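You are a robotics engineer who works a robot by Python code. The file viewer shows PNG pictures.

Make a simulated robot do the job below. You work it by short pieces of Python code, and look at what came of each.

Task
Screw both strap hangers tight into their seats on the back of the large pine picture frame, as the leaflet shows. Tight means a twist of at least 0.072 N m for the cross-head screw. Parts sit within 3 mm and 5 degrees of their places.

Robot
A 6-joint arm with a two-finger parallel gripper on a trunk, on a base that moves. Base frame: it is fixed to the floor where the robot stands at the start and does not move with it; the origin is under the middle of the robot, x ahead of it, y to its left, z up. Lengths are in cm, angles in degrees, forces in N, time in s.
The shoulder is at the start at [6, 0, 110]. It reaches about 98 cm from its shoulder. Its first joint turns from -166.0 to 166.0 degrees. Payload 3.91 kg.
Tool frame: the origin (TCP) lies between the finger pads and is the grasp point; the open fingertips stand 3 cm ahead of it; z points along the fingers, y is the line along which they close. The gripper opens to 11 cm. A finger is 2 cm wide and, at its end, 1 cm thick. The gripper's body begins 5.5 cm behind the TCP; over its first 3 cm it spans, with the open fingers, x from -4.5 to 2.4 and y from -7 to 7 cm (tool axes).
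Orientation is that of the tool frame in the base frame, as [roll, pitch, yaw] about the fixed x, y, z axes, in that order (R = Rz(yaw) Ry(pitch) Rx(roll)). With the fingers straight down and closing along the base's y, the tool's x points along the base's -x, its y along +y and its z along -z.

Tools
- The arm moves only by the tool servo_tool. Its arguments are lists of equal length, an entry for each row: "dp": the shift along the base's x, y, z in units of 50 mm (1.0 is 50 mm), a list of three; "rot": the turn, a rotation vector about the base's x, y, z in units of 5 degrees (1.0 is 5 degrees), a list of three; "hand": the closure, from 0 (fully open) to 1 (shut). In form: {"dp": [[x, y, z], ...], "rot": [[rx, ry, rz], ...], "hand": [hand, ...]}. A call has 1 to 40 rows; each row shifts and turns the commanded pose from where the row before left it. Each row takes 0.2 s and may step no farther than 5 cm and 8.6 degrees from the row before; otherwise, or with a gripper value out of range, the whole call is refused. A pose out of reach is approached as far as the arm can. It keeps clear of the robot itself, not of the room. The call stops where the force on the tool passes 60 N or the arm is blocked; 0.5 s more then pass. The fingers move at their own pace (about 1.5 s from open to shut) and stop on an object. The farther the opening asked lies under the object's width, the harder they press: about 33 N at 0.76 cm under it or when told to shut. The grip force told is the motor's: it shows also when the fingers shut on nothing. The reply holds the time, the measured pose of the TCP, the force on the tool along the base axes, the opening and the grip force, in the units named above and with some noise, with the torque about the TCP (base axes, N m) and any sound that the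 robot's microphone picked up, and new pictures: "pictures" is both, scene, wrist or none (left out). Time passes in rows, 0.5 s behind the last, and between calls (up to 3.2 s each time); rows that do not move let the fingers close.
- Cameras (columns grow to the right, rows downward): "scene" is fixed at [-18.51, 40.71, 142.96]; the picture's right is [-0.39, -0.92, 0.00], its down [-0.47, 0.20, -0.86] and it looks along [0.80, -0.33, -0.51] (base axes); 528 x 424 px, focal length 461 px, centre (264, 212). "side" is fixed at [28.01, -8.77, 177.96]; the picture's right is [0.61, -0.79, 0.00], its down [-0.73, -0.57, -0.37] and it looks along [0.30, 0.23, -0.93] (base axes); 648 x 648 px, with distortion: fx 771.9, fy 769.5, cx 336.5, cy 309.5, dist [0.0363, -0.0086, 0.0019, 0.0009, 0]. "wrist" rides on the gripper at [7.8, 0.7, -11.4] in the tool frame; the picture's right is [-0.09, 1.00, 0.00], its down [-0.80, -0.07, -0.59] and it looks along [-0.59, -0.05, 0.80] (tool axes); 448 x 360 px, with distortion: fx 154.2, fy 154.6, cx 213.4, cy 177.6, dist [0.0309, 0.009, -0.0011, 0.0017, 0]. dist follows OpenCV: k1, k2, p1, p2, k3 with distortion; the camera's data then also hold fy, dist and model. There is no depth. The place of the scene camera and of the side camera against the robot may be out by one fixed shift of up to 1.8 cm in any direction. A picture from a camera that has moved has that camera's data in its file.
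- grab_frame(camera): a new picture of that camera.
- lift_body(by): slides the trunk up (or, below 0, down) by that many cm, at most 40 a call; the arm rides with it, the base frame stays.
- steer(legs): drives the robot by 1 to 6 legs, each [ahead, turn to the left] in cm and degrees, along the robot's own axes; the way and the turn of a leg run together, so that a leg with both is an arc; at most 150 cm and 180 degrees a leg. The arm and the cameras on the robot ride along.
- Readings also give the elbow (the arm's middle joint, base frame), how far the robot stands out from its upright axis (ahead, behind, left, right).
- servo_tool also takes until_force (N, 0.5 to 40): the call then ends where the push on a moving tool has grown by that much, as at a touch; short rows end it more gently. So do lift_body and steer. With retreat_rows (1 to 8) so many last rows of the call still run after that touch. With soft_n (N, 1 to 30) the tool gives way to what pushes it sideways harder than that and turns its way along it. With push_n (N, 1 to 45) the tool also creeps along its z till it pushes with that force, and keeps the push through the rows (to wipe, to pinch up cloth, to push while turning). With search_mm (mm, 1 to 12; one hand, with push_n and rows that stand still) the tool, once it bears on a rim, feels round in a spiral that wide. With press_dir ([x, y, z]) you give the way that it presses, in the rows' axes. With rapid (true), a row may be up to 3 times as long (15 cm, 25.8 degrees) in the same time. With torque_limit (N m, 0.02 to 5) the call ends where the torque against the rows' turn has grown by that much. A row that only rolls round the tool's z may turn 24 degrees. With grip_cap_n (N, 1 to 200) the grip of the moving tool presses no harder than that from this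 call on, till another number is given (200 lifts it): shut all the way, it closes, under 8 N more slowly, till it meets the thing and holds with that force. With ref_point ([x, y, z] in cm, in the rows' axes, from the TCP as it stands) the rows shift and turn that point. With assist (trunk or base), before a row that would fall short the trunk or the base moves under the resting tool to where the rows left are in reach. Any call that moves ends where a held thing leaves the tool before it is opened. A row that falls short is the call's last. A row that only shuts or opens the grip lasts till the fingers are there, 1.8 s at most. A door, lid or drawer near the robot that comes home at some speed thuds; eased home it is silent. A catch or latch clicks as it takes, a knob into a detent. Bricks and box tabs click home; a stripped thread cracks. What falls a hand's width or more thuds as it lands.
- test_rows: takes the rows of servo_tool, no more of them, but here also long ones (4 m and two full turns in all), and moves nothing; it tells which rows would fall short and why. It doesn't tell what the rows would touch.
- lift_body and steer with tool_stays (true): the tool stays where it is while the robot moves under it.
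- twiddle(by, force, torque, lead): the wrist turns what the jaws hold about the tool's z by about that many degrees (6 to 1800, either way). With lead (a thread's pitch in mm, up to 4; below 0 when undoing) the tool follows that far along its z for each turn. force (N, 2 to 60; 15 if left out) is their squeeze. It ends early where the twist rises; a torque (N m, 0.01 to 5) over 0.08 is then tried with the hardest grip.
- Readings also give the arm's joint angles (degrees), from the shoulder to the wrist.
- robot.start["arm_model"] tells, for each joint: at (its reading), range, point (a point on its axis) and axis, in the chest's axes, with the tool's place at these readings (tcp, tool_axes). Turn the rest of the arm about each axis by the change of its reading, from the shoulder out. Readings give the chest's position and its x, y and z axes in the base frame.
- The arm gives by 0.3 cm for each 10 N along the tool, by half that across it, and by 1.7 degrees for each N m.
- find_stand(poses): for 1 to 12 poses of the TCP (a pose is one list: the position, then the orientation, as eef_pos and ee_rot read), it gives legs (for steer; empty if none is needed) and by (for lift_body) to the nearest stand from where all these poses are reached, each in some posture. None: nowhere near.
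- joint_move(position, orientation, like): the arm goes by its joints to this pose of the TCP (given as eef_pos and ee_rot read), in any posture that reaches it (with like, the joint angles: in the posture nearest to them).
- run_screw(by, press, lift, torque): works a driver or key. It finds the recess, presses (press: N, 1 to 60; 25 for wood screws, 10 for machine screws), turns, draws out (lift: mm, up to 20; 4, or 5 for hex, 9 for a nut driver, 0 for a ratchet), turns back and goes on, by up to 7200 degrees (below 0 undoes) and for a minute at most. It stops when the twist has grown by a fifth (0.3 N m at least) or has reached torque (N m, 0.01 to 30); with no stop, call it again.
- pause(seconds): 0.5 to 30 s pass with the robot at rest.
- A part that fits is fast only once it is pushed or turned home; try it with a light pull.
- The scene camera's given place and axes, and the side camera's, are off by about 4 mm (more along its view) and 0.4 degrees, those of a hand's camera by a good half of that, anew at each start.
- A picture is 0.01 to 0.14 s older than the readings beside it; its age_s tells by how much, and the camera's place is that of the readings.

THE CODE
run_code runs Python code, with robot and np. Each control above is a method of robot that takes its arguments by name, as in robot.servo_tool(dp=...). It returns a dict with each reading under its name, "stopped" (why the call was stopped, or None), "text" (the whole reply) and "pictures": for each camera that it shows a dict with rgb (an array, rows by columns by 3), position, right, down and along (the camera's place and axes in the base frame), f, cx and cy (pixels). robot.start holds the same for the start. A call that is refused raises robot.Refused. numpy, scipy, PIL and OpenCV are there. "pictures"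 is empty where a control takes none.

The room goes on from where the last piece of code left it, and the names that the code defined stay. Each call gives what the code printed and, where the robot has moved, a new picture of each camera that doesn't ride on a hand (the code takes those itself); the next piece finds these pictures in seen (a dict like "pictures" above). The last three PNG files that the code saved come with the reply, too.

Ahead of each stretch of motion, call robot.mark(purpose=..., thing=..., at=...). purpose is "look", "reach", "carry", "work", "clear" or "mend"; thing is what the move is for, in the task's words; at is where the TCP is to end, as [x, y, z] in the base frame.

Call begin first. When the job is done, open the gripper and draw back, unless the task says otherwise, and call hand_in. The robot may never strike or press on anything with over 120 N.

Request:
begin()

```text
The code runs in /workdir/runs/start0.
clock: 0.0
eef_pos: [35.5, -24.11, 105.98]
ee_rot: [179.9, 0.0, 180.0]
ft_force: [0.4, -0.5, 0.3]
ft_torque: [0.02, 0.02, -0.06]
grip_width: 11.01
grip_force: 0.0
joint angles: [39.3, 7.1, 0.0, 126.4, 0.0, 46.5, -39.3]
elbow: [12.72, -5.3, 149.32]
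trunk travel left (down, up): [-52.5, 8.5]
robot x, y, heading: [-0.04, 0.24, 0.2]
stands out: [41.5, 26.0, 26.3, 31.2]
chest position: [0.02, 0.05, 110.1]
chest axes: [[1.0, 0.0001, -0.0001], [-0.0001, 1.0, 0.0], [0.0001, 0.0, 1.0]]
at 0 s; pictures: scene, side
```

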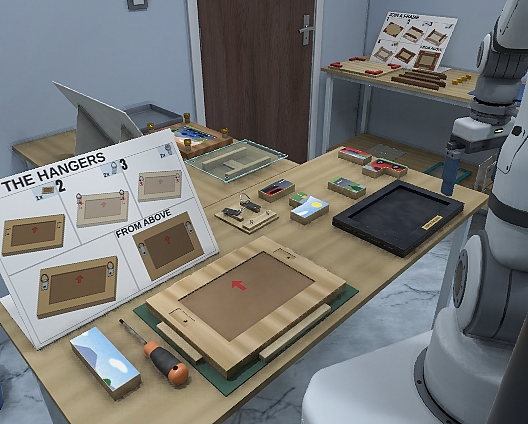

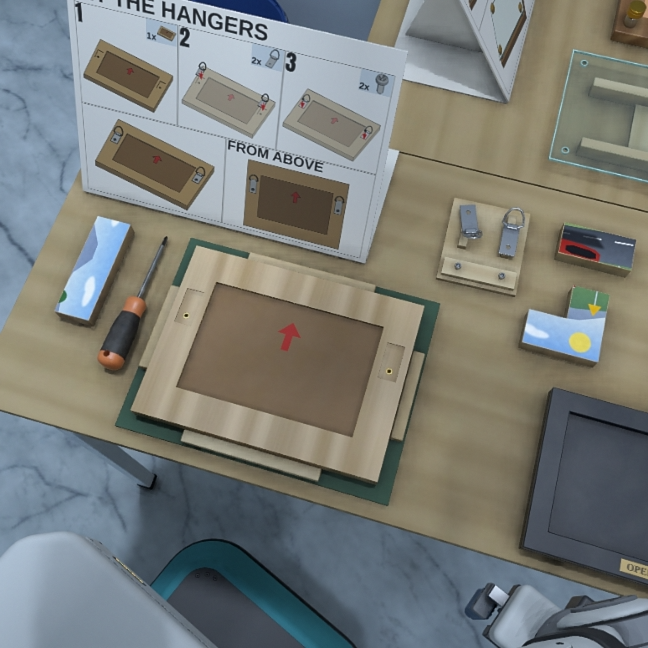

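```python
from PIL import Image
import cv2, json
print(robot.start.keys())
print(robot.start['text'])
print(robot.start['arm_model'])
P=robot.start['pictures']
for k,v in P.items():
    print(k,{a:(b if a!='rgb' else b.shape) for a,b in v.items()})
def crop(img,box,s,name):
    im=Image.fromarray(np.asarray(img).astype(np.uint8)).crop(box)
    im=im.resize((int(im.width*s),int(im.height*s)),Image.LANCZOS); im.save(name)
crop(P['side']['rgb'],(60,0,420,270),3.5,'a.png')
crop(P['side']['rgb'],(420,180,560,310),8,'b.png')
crop(P['scene']['rgb'],(0,120,230,350),4.5,'c.png')
```

```text
dict_keys(['stopped', 'text', 'clock', 'eef_pos', 'ee_rot', 'ft_force', 'ft_torque', 'grip_width', 'grip_force', 'joint angles', 'elbow', 'trunk travel left (down, up)', 'robot x, y, heading', 'stands out', 'chest position', 'chest axes', 'pictures', 'arm_model'])
clock: 0.0
eef_pos: [35.5, -24.11, 105.98]
ee_rot: [179.9, 0.0, 180.0]
ft_force: [0.4, -0.5, 0.3]
ft_torque: [0.02, 0.02, -0.06]
grip_width: 11.01
grip_force: 0.0
joint angles: [39.3, 7.1, 0.0, 126.4, 0.0, 46.5, -39.3]
elbow: [12.72, -5.3, 149.32]
trunk travel left (down, up): [-52.5, 8.5]
robot x, y, heading: [-0.04, 0.24, 0.2]
stands out: [41.5, 26.0, 26.3, 31.2]
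chest position: [0.02, 0.05, 110.1]
chest axes: [[1.0, 0.0001, -0.0001], [-0.0001, 1.0, 0.0], [0.0001, 0.0, 1.0]]
{'at': [39.35, 7.08, 0.0, 126.39, -0.01, 46.53, -39.34], 'range': [[-164.0, 164.0], [-84.0, 118.0], [0.0, 0.0], [2.0, 147.0], [-164.0, 164.0], [-115.0, 115.0], [-172.0, 172.0]], 'point': [[6.0, 0.0, -15.98], [5.99, 0.0, 0.02], [7.14, -0.94, 11.92], [12.7, -5.5, 39.25], [21.36, -12.6, 33.84], [35.48, -24.18, 16.54], [35.48, -24.18, 9.54]], 'axis': [[0.0001, 0.0, -1.0], [0.634, 0.7733, 0.0], [0.0, 0.0, 0.0], [0.634, 0.7733, 0.0], [0.5613, -0.4601, -0.6879], [0.6339, 0.7734, 0.0], [0.0001, -0.0001, -1.0]], 'slides': [False, False, False, False, False, False, False], 'tcp': [35.48, -24.18, -3.96], 'tool_axes': [[-1.0, 0.0001, -0.0001], [0.0001, 1.0, -0.0001], [0.0001, -0.0001, -1.0]]}
scene {'position': array([-18.51,  40.71, 142.96]), 'right': array([-0.3867, -0.9222,  0.    ]), 'down': array([-0.4662,  0.1955, -0.8628]), 'along': array([ 0.7957, -0.3336, -0.5055]), 'f': 461.1, 'cx': 264.0, 'cy': 212.0, 'age_s': 0.112, 'rgb': (424, 528, 3)}
wrist {'position': array([ 27.72, -23.53, 117.45]), 'right': array([ 0.0875,  0.9961, -0.0026]), 'down': array([ 0.8011, -0.0689,  0.5945]), 'along': array([ 0.592 , -0.0541, -0.8041]), 'f': 154.2, 'cx': 213.4, 'cy': 177.6, 'fy': 154.6, 'dist': array([ 0.0309,  0.009 , -0.0011,  0.0017,  0.    ]), 'model': 'radial', 'age_s': 0.134, 'rgb': (360, 448, 3)}
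side {'position': array([ 28.01,  -8.77, 177.96]), 'right': array([ 0.6143, -0.7891,  0.    ]), 'down': array([-0.7318, -0.5697, -0.3742]), 'along': array([ 0.2952,  0.2298, -0.9274]), 'f': 771.9, 'cx': 336.5, 'cy': 309.5, 'fy': 769.5, 'dist': array([ 0.0363, -0.0086,  0.0019,  0.0009,  0.    ]), 'model': 'radial', 'age_s': 0.126, 'rgb': (648, 648, 3)}
at 0 s; pictures: a.png, b.png, c.png
```

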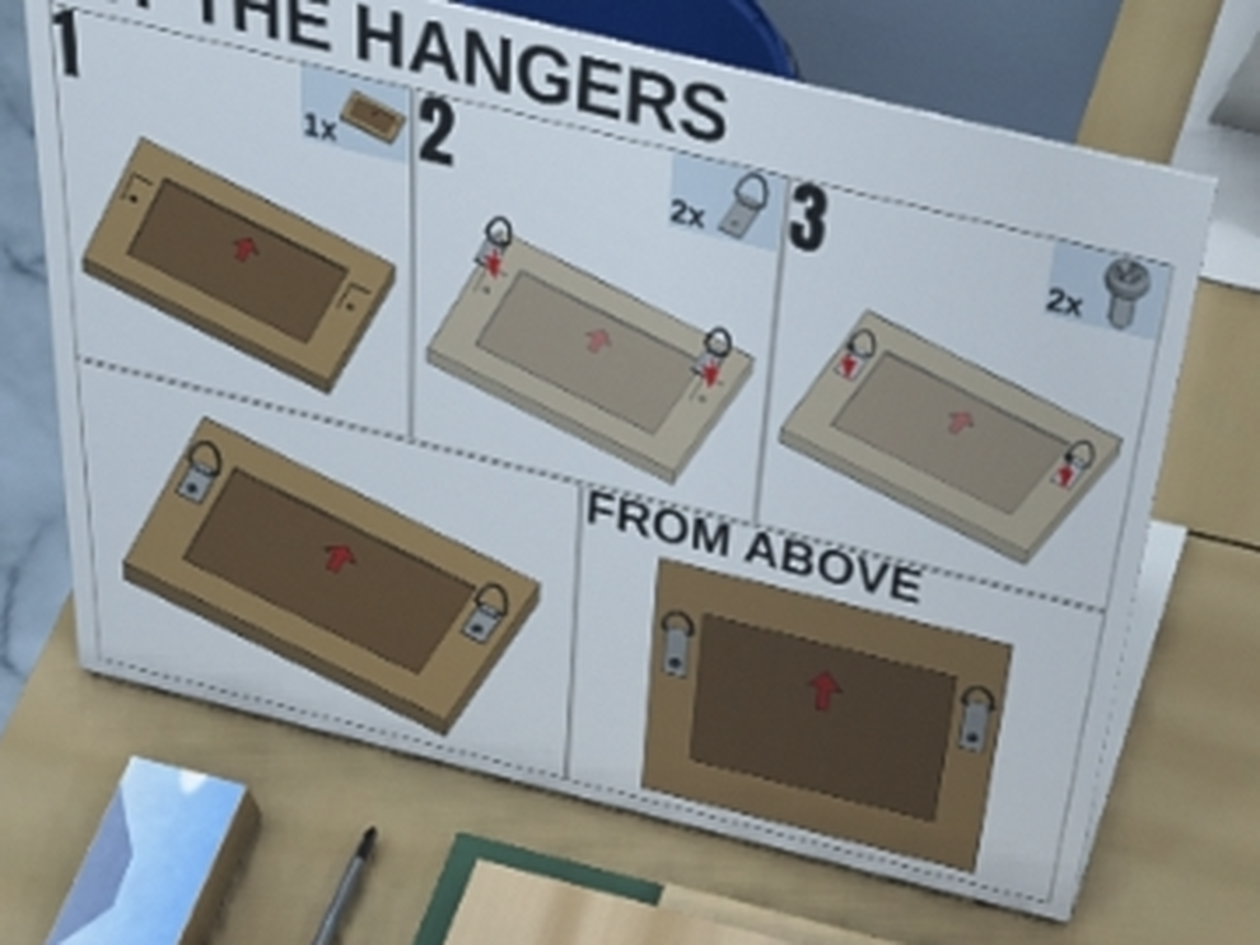

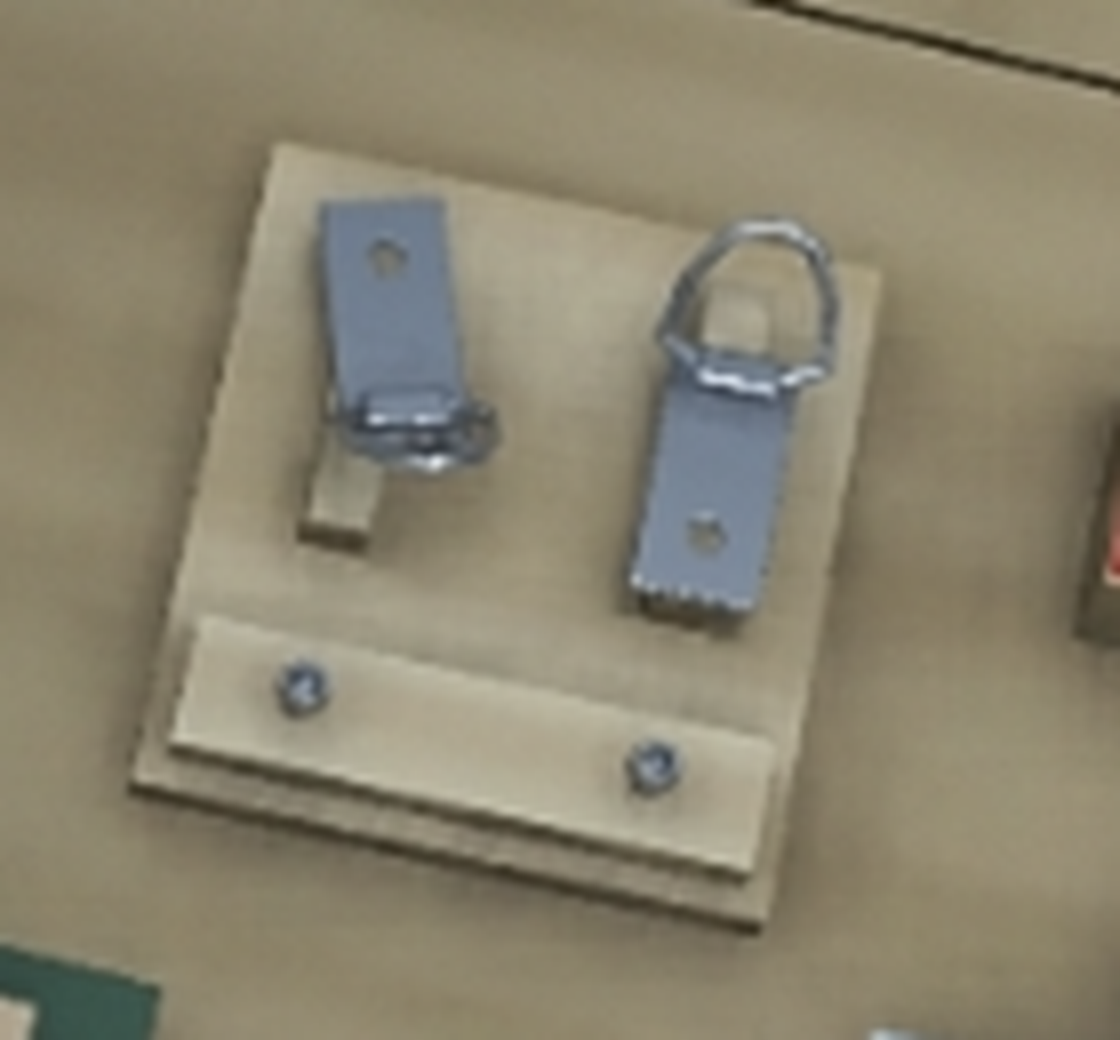

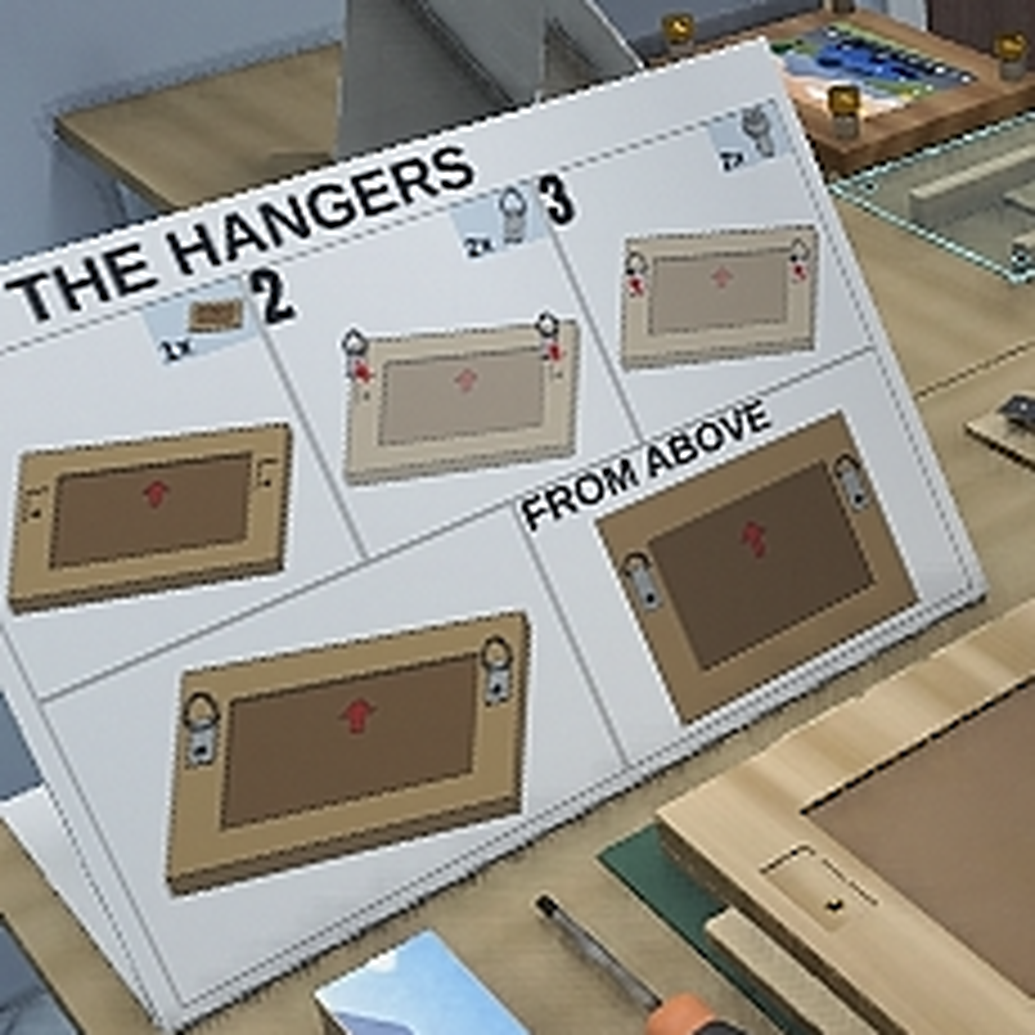

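```python
def avg(cam,n=6):
    fs=[robot.grab_frame(camera=cam) for i in range(n)]
    ps=[f['pictures'][cam] for f in fs]
    p=dict(ps[-1]); p['rgb']=np.mean([q['rgb'].astype(float) for q in ps],0)
    return p
r=robot.grab_frame(camera='side'); print(r['text'])
S0=avg('side'); C0=avg('scene'); W0=avg('wrist',3)
crop(W0['rgb'],(0,0,448,360),2.5,'a.png')
crop(C0['rgb'],(195,180,295,250),11,'b.png')
crop(S0['rgb'],(40,200,460,520),3,'c.png')
```

```text
taken
at 0 s; pictures: a.png, b.png, c.png
```

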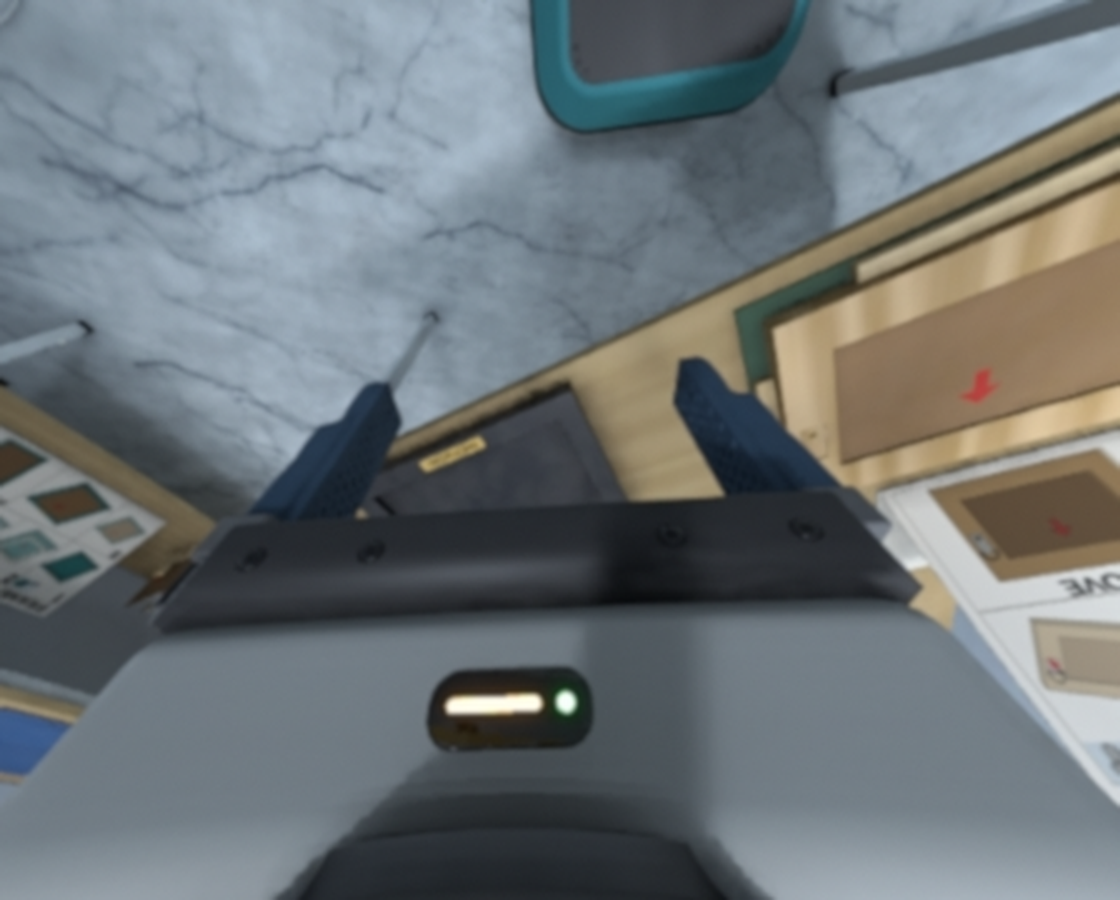

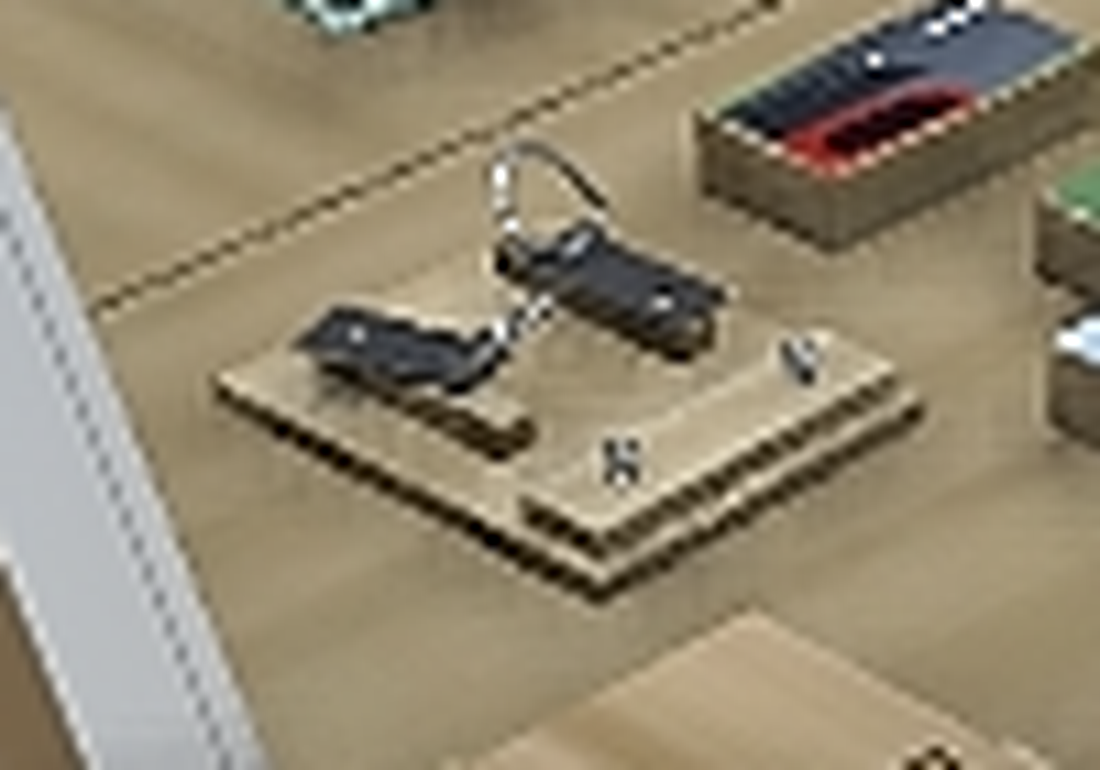

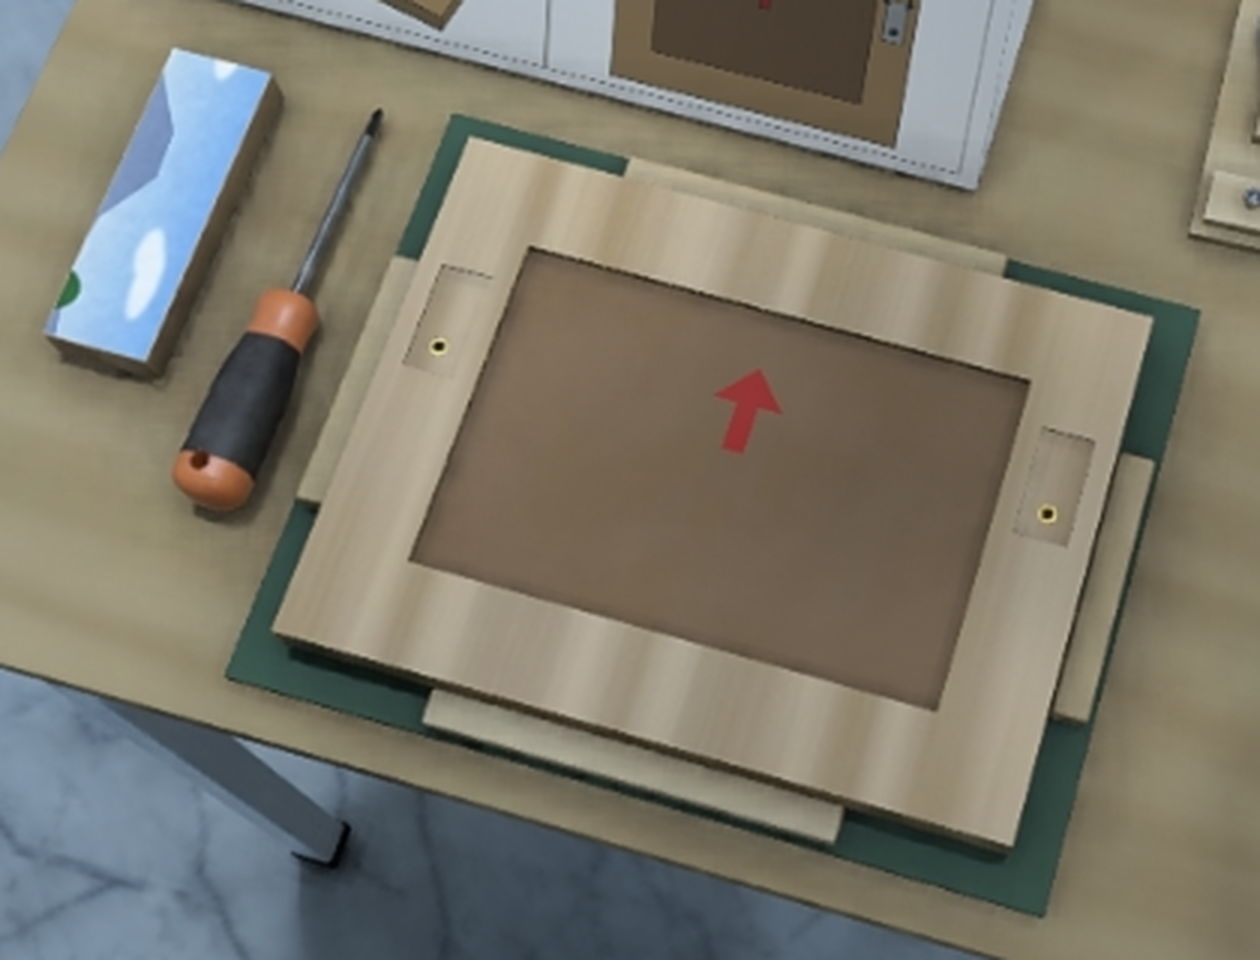

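```python
from PIL import ImageDraw
def K(p):
    return np.array([[p['f'],0,p['cx']],[0,p.get('fy',p['f']),p['cy']],[0,0,1.]]), np.array(p.get('dist',np.zeros(5)),float)
def Rc(p):
    M=np.array([p['right'],p['down'],p['along']],float); u,s,vt=np.linalg.svd(M); return u@vt
def ray(p,uv):
    k,d=K(p); n=cv2.undistortPointsIter(np.array(uv,float).reshape(-1,1,2),k,d,None,None,(3,50,1e-9)).reshape(2)
    v=Rc(p).T@np.array([n[0],n[1],1.]); return np.array(p['position'],float),v/np.linalg.norm(v)
def proj(p,X):
    k,d=K(p); X=np.atleast_2d(np.array(X,float)); Y=(X-p['position'])@Rc(p).T
    uv,_=cv2.projectPoints(Y,np.zeros(3),np.zeros(3),k,d); return uv.reshape(-1,2).squeeze()
def onz(p,uv,z):
    o,v=ray(p,uv); return o+v*(z-o[2])/v[2]
def tri(*obs):
    A=np.zeros((3,3)); b=np.zeros(3); rs=[ray(p,uv) for p,uv in obs]
    for o,v in rs:
        M=np.eye(3)-np.outer(v,v); A+=M; b+=M@o
    X=np.linalg.solve(A,b)
    return X,[np.linalg.norm(np.cross(X-o,v)) for o,v in rs]
def gcrop(img,box,s,name,step=10,pts=None,gain=None):
    a=np.asarray(img).astype(float)
    if gain is not None:
        sub=a[box[1]:box[3],box[0]:box[2]]; lo,hi=np.percentile(sub,[0.5,99.8]); a=(a-lo)/(hi-lo)*255
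    im=Image.fromarray(np.clip(a,0,255).astype(np.uint8)).crop(box)
    im=im.resize((int(im.width*s),int(im.height*s)),Image.BICUBIC); d=ImageDraw.Draw(im)
    for x in range((box[0]//step+1)*step,box[2],step):
        X=(x-box[0]+.5)*s; d.line([X,0,X,8],fill=(255,255,0)); d.text((X+2,8),str(x),fill=(255,255,0))
    for y in range((box[1]//step+1)*step,box[3],step):
        Y=(y-box[1]+.5)*s; d.line([0,Y,8,Y],fill=(255,255,0)); d.text((10,Y-4),str(y),fill=(255,255,0))
    if pts is not None:
        for u,v in np.atleast_2d(pts):
            X=(u-box[0]+.5)*s;Y=(v-box[1]+.5)*s; d.ellipse([X-2,Y-2,X+2,Y+2],fill=(255,0,0))
    im.save(name)
def px(box,s,X,Y): return (box[0]+X/s-.5, box[1]+Y/s-.5)
gcrop(C0['rgb'],(60,270,260,420),6,'a.png')
gcrop(C0['rgb'],(200,220,400,370),6,'b.png')
gcrop(S0['rgb'],(80,225,240,435),6,'c.png')
```

```text
at 0 s; pictures: a.png, b.png, c.png
```

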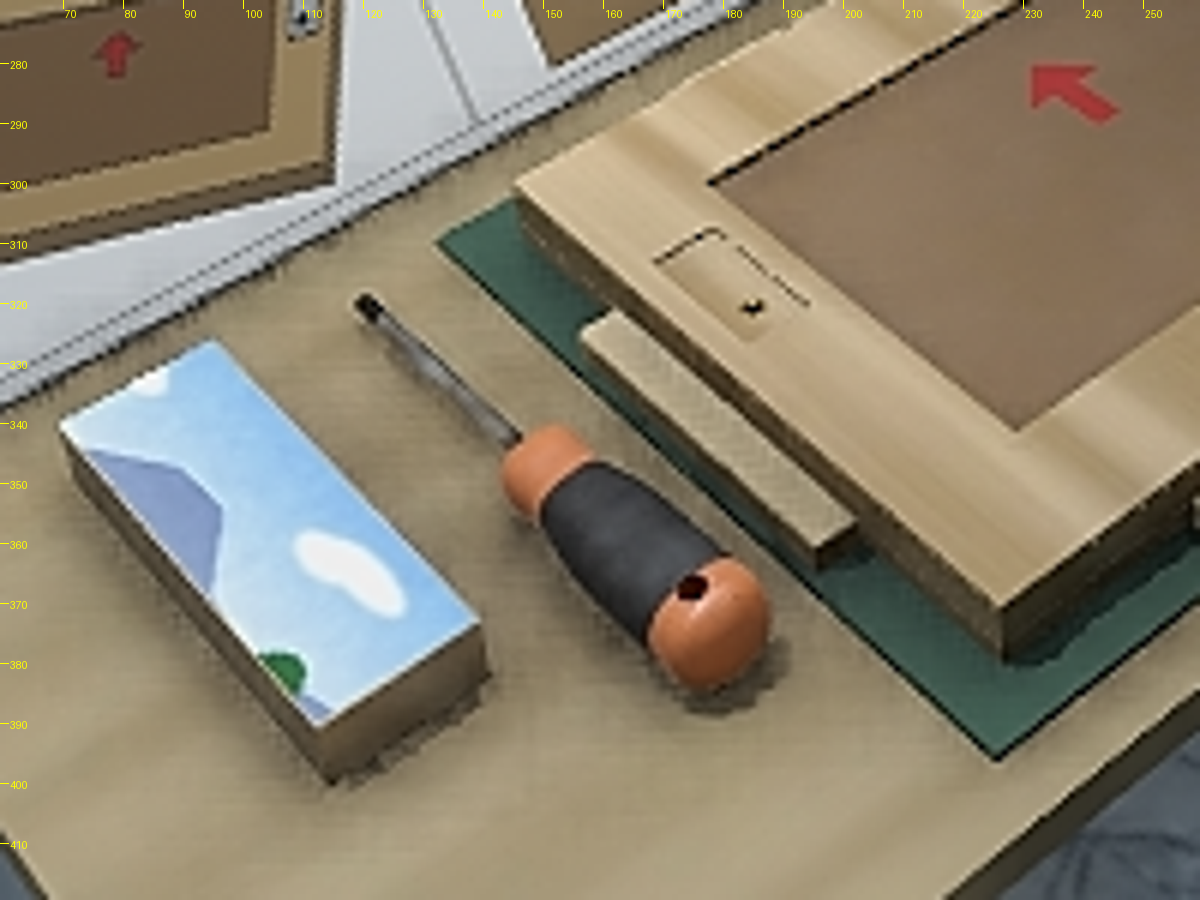

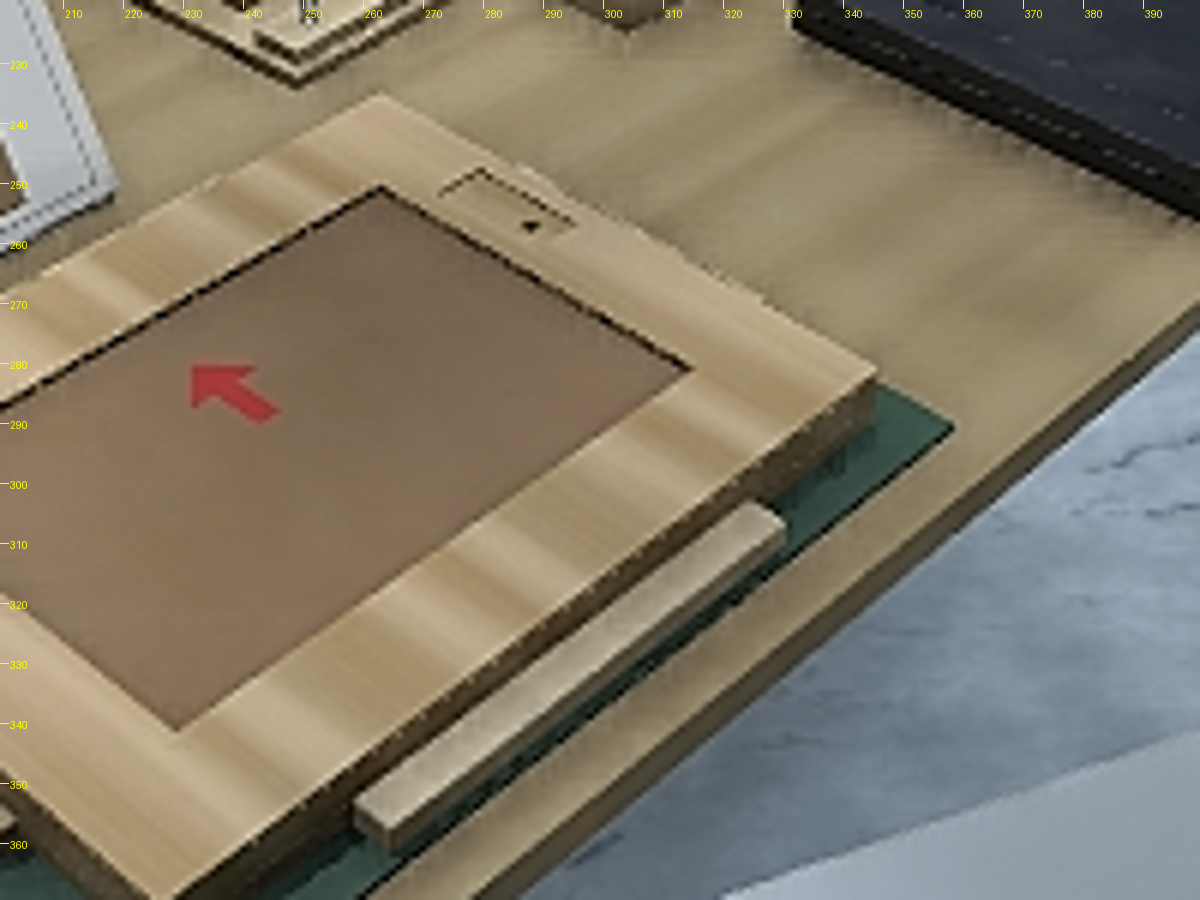

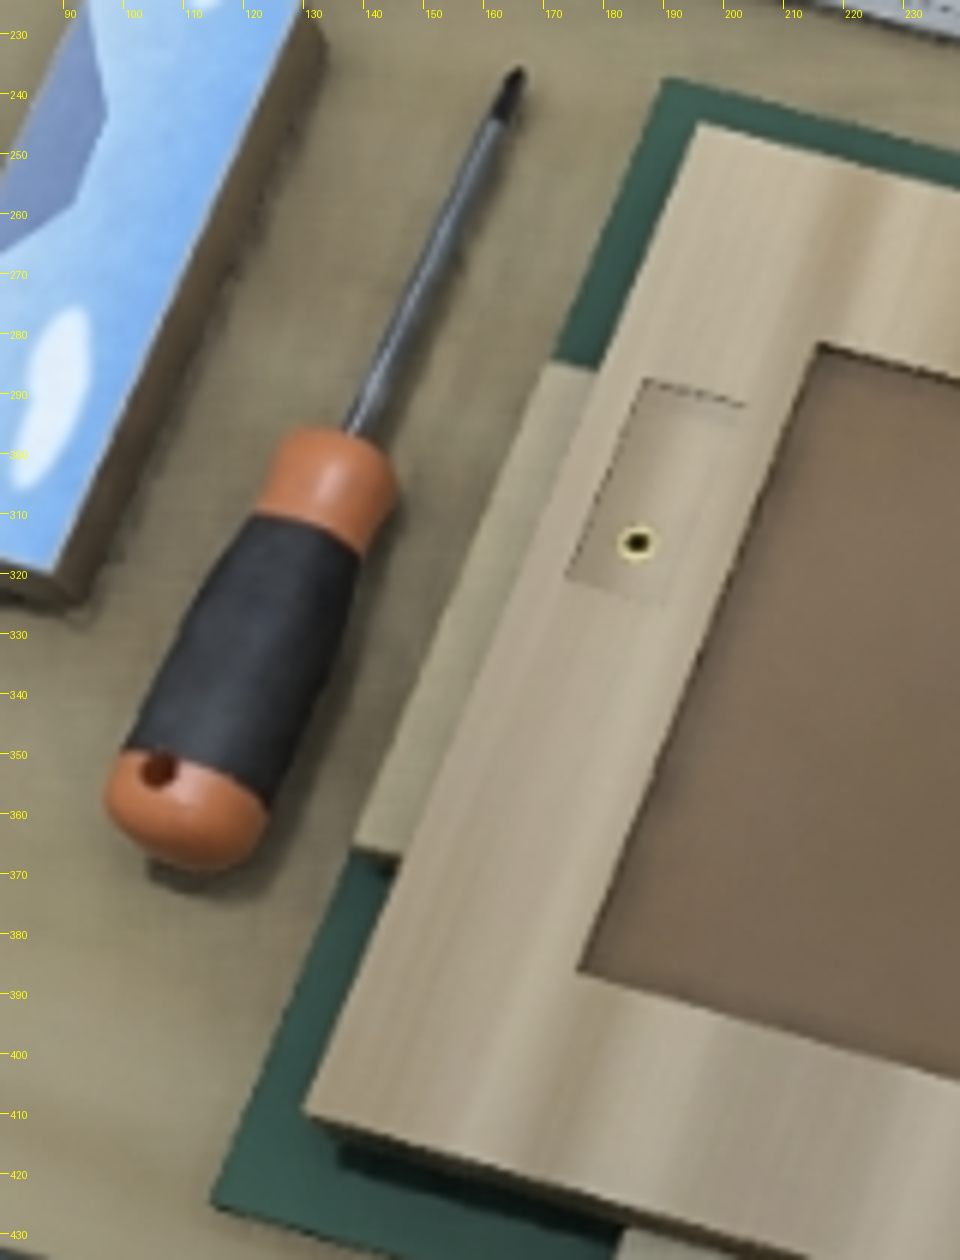

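```python
A=(60,270,260,420);B=(200,220,400,370);Cb=(80,225,240,435);D=(40,200,460,520);T=(420,180,560,310);Tc=(195,180,295,250)
pairs={
'fTL':(px(A,6,515,184),px(Cb,6,698,123)),
'fBL':(px(A,6,1001,610),px(Cb,6,304,1112)),
'fTR':(px(B,6,381,93),px(D,3,1153,318)),
'fBR':(px(B,6,876,369),px(D,3,1013,846)),
'iTL':(px(A,6,706,182),px(Cb,6,817,341)),
'iBL':(px(A,6,1017,432),px(Cb,6,577,971)),
'iTR':(px(B,6,381,184),px(D,3,1031,380)),
'iBR':(px(B,6,693,369),px(D,3,937,711)),
'hL':(px(A,6,752,307),px(Cb,6,637,542)),
'hR':(px(B,6,531,226),px(D,3,1047,514)),
'mTL':(px(A,6,437,242),px(Cb,6,664,78)),
'mBL':(px(A,6,996,758),px(Cb,6,211,1201)),
'mBR':(px(B,6,955,426),px(D,3,1044,915)),
'arrow':(px(A,6,1031,66),px(D,3,760,368)),
'tip':(px(A,6,358,295),px(Cb,6,521,67)),
'hang':(px(A,6,692,587),px(Cb,6,158,771)),
'neck':(px(A,6,515,441),px(Cb,6,352,436)),
's1':(px(Tc,11,620,450),px(T,8,302,688)),
's2':(px(Tc,11,799,350),px(T,8,653,768)),
'h1':(px(Tc,11,356,332),px(T,8,386,258)),
'h2':(px(Tc,11,660,301),px(T,8,706,535)),
'ring2':(px(Tc,11,520,146),px(T,8,778,226)),
'trBL':(px(Tc,11,598,580),px(T,8,133,778)),
'trBR':(px(Tc,11,925,398),px(T,8,763,922)),
'trTL':(px(Tc,11,213,378),px(T,8,277,143)),
'stBL':(px(Tc,11,598,535),px(T,8,172,738)),
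'stBR':(px(Tc,11,898,368),px(T,8,750,872)),
}
X0={}
for k,(a,b) in pairs.items():
    X,e=tri((C0,a),(S0,b)); X0[k]=X; print(k,X.round(2),np.round(e,2))
for a,b in [('fTL','fTR'),('fBL','fBR'),('fBL','fTL'),('fBR','fTR'),('hL','hR'),('s1','s2')]:
    d=X0[b]-X0[a]; print(a,b,np.linalg.norm(d).round(2),np.degrees(np.arctan2(d[1],d[0])).round(2))
```

```text
fTL [53.79 35.62 83.03] [0.25 0.25]
fBL [31.41 26.64 83.02] [0.25 0.25]
fTR [65.59  5.81 83.38] [0.11 0.11]
fBR [43.32 -3.1  83.38] [0.11 0.11]
iTL [51.34 29.88 83.12] [0.2 0.2]
iBL [37.17 24.17 83.18] [0.22 0.22]
iTR [59.88  8.25 83.42] [0.17 0.17]
iBR [45.79  2.63 83.35] [0.15 0.15]
hL [45.31 29.89 82.97] [0.17 0.17]
hR [55.45  4.12 83.27] [0.13 0.13]
mTL [54.89 38.25 80.53] [0.21 0.21]
mBL [28.88 27.76 80.55] [0.26 0.26]
mBR [42.19 -5.69 80.97] [0.22 0.22]
arrow [53.22 18.1  82.8 ] [0.17 0.17]
tip [52.98 40.96 80.84] [0.19 0.19]
hang [34.97 34.18 83.47] [0.21 0.21]
neck [43.64 37.36 81.77] [0.04 0.04]
s1 [73.38  5.78 82.98] [0.04 0.04]
s2 [75.76  0.3  83.07] [0. 0.]
h1 [81.31  9.41 82.66] [0.04 0.04]
h2 [80.32  2.05 82.4 ] [0.05 0.05]
ring2 [84.62  4.01 84.94] [0.08 0.08]
trBL [70.96  7.31 81.32] [0.08 0.08]
trBR [75.27 -2.65 81.39] [0.08 0.08]
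trTL [82.84 12.54 81.27] [0.04 0.04]
stBL [71.62  7.07 82.08] [0.11 0.11]
stBR [75.49 -2.04 82.23] [0.09 0.09]
fTL fTR 32.06 -68.4
fBL fBR 32.04 -68.18
fBL fTL 24.11 21.87
fBR fTR 23.99 21.81
hL hR 27.7 -68.51
s1 s2 5.97 -66.5
at 0 s; pictures: none, as the robot has not moved
```

```python
La=(60,0,420,270); Lc=(0,120,230,350)
for k,(a,b) in {'lTR':(px(Lc,4.5,765,40),px(La,3.5,1217,180)),'lBR':(px(Lc,4.5,985,597),px(La,3.5,1068,920)),'lBL':(px(Lc,4.5,165,1030),px(La,3.5,82,668))}.items():
    X,e=tri((C0,a),(S0,b)); X0[k]=X; print(k,X.round(2),np.round(e,2))
print('back foot',onz(S0,px(La,3.5,1187,528),80.9))
u=np.array([np.cos(np.radians(21.8)),np.sin(np.radians(21.8)),0]); v=np.array([-u[1],u[0],0])
for uv in [px(D,3,0,665),px(D,3,1000,958)]:
    X=onz(S0,uv,80.6); print('edge',X.round(2),X@u)
X=onz(S0,px(Cb,6,175,850),82.4); print('handle end',X,X@u)
for nm,z,l in [('seatL',83.05,[px(Cb,6,643,378),px(Cb,6,748,403),px(Cb,6,566,579),px(Cb,6,668,605)]),
   ('seatR',83.35,[px(D,3,1043,427),px(D,3,1096,440),px(D,3,1015,533),px(D,3,1067,547)]),
   ('H1',82.55,[px(T,8,320,203),px(T,8,442,198),px(T,8,338,405),px(T,8,466,400),px(T,8,386,258)]),
   ('H2',82.55,[px(T,8,630,588),px(T,8,754,611),px(T,8,672,372),px(T,8,795,395),px(T,8,706,535)])]:
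    Xs=np.array([onz(S0,q,z) for q in l]); print(nm); print(np.c_[Xs,Xs@u,Xs@v].round(2))
for i in range(5):
    r=robot.grab_frame(camera='wrist'); p=r['pictures']['wrist']; print(r.keys() if i==0 else '',p['position'],p['along'],p['right'])
print(robot.find_stand(poses=[[80.8,9,85.3,180,0,45],[80.8,9,92,180,0,45],[80.8,2.2,85.3,180,0,204],[45.3,29.9,86,180,0,201.8]]))
```

```text
lTR [ 80.86  22.1  106.85] [0.06 0.06]
lBR [66.98 16.54 80.49] [0.13 0.13]
lBL [51.12 55.55 80.68] [0.13 0.13]
back foot [84.62559633 23.67390056 80.9       ]
edge [23.52 35.86 80.6 ] 35.15644181457602
edge [39.91 -5.12 80.6 ] 35.15857140734483
handle end [34.09625773 33.30307033 82.4       ] 44.02558120084206
seatL
[[48.41 32.56 83.05 57.04 12.26]
 [49.39 30.31 83.05 57.11  9.8 ]
 [43.78 30.65 83.05 52.04 12.2 ]
 [44.7  28.48 83.05 52.08  9.84]]
seatR
[[ 58.59   6.69  83.35  56.88 -15.54]
 [ 59.51   4.53  83.35  56.94 -17.89]
 [ 54.     4.78  83.35  51.92 -15.61]
 [ 54.86   2.68  83.35  51.93 -17.89]]
H1
[[ 81.6   11.01  82.55  79.86 -20.09]
 [ 83.     9.37  82.55  80.55 -22.12]
 [ 78.48   8.48  82.55  76.02 -21.27]
 [ 79.93   6.79  82.55  76.73 -23.38]
 [ 81.4    9.47  82.55  79.1  -21.44]]
H2
[[ 78.62   2.53  82.55  73.94 -26.85]
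 [ 79.55   0.62  82.55  74.09 -28.96]
 [ 82.57   4.28  82.55  78.25 -26.7 ]
 [ 83.5    2.35  82.55  78.4  -28.83]
 [ 80.27   2.07  82.55  75.3  -27.89]]
dict_keys(['stopped', 'text', 'taken', 'pictures']) [ 27.72 -23.53 117.45] [ 0.592  -0.0541 -0.8041] [ 0.0875  0.9961 -0.0026]
 [ 27.72 -23.53 117.45] [ 0.592  -0.0541 -0.8041] [ 0.0875  0.9961 -0.0026]
 [ 27.72 -23.53 117.45] [ 0.592  -0.0541 -0.8041] [ 0.0875  0.9961 -0.0026]
 [ 27.72 -23.53 117.45] [ 0.592  -0.0541 -0.8041] [ 0.0875  0.9961 -0.0026]
 [ 27.72 -23.53 117.45] [ 0.592  -0.0541 -0.8041] [ 0.0875  0.9961 -0.0026]
{'stopped': None, 'text': 'legs: [[15.0, 0.0]]\nby: 0.0', 'legs': [[15.0, 0.0]], 'by': 0.0, 'pictures': {}}
at 0 s; pictures: scene, side
```

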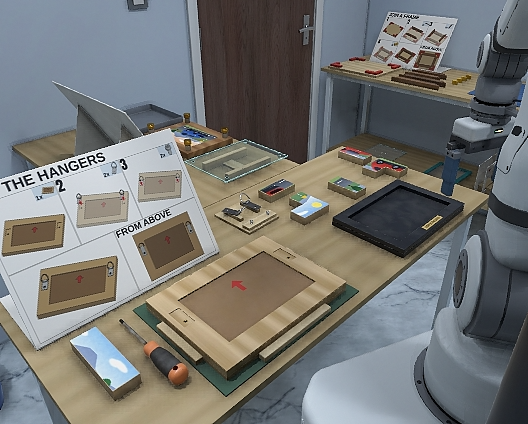

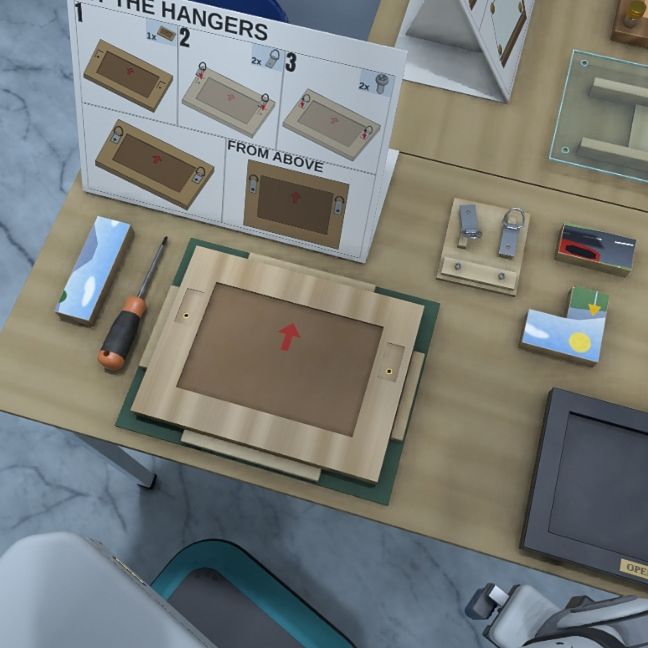

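```python
from scipy.spatial.transform import Rotation as Rot
def Rpsi(psi): return Rot.from_euler('xyz',[180,0,180+psi],degrees=True)
p0=np.array(robot.start['eef_pos'])
def trows(seq,p=p0,psi=0):
    dp=[];rot=[]
    for q,s in seq:
        q=np.array(q,float); dp.append(((q-p)/5).tolist()); rot.append([0,0,(s-psi)/5]); p=q;psi=s
    return robot.test_rows(dp=dp,rot=rot,hand=[0.5]*len(dp))['text']
print(trows([((78,2,93),24),((80.8,2.2,85.3),24),((80.8,2.2,92),24),((45.3,29.9,92),22),((45.3,29.9,86),22),((45.3,29.9,95),22),((75,7,93),-60),((80.8,9,92),-135),((80.8,9,85.3),-135)]))
print(trows([((78,2,93),24),((80.8,2.2,85.3),24)]))
print(trows([((75,2,93),24),((75.8,0.3,85.3),24)]))
for ps in ([[80.8,9,85.3,180,0,45]],[[80.8,2.2,85.3,180,0,204]],[[75.8,0.3,85.3,180,0,204]],[[45.3,29.9,86,180,0,201.8]]):
    print(robot.find_stand(poses=ps)['text'])
# base outline
for z in (10,20,30):
  print(z,[onz(S0,q,z).round(1)[:2] for q in [(150,575),(190,543),(215,539),(240,550),(300,600),(355,645)]])
print([onz(S0,q,80.6).round(1) for q in [(150,483)]],onz(S0,(150,483),0))
```

```text
every row is in reach
every row is in reach
every row is in reach
legs: [[15.0, 0.0]]
by: 0.0
legs: [[15.0, 0.0]]
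by: 0.0
legs: [[7.5, 0.0]]
by: 0.0
legs: []
by: 0.0
10 [array([11.7, 26.9]), array([21.3, 24.7]), array([25.1, 21.1]), array([26.6, 15.5]), array([26.7, -0.4]), array([ 27. , -14.2])]
20 [array([12.6, 24.8]), array([21.7, 22.7]), array([25.3, 19.3]), array([26.7, 14.1]), array([26.8, -0.9]), array([ 27.1, -13.8])]
30 [array([13.6, 22.7]), array([22.1, 20.7]), array([25.4, 17.5]), array([26.8, 12.6]), array([26.9, -1.4]), array([ 27.1, -13.5])]
[array([26.4, 19.3, 80.6])] [25.05905607 42.60698966  0.        ]
at 0 s; pictures: scene, side
```

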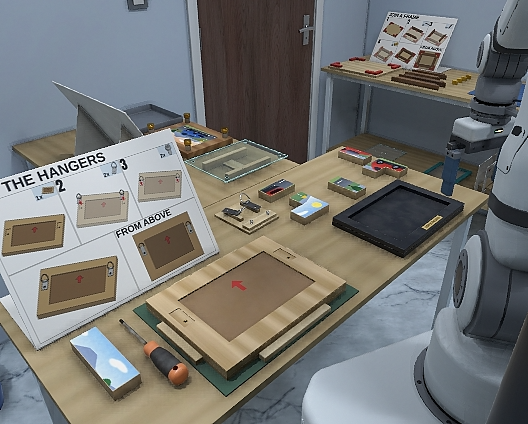

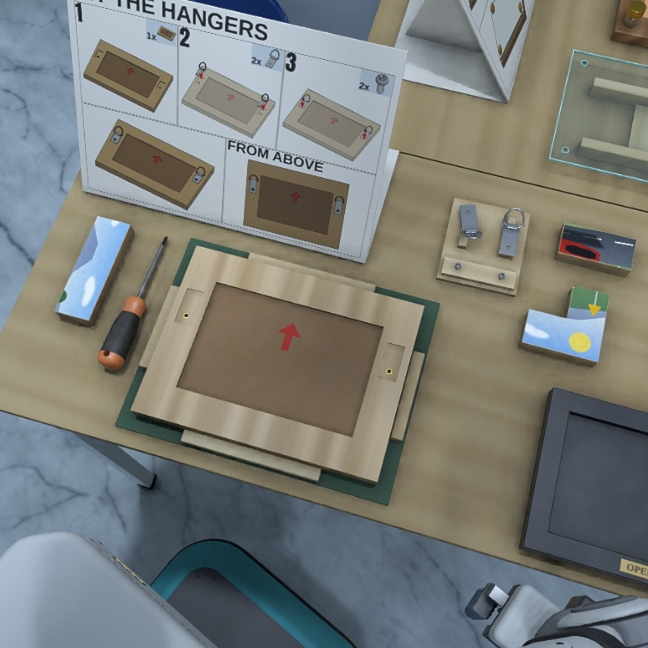

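```python
print(trows([((78,2,93),24),((82.8,2.2,85.3),24),((82.8,2.2,92),24),((75,7,93),-60),((82.8,9.5,92),-135),((82.8,9.5,85.3),-135)]))
Wb=(280,100,448,220)
gcrop(W0['rgb'],Wb,7,'a.png',pts=proj(W0,[X0[k] for k in ['fBR','iBR','iTR','arrow','mBR','hR','lBR']]))
def toolR(r): return Rot.from_euler('xyz',r['ee_rot'],degrees=True)
Rt=toolR(robot.start); 
tips=[p0+Rt.apply([x,y,3]) for x in (-1,1) for y in (-6.5,-5.5,5.5,6.5)]
gcrop(C0['rgb'],(420,100,520,210),9,'b.png',pts=proj(C0,tips))
gcrop(W0['rgb'],(100,120,340,230),5,'c.png',pts=proj(W0,tips))
```

```text
every row is in reach
at 0 s; pictures: scene, side, a.png, b.png, c.png
```

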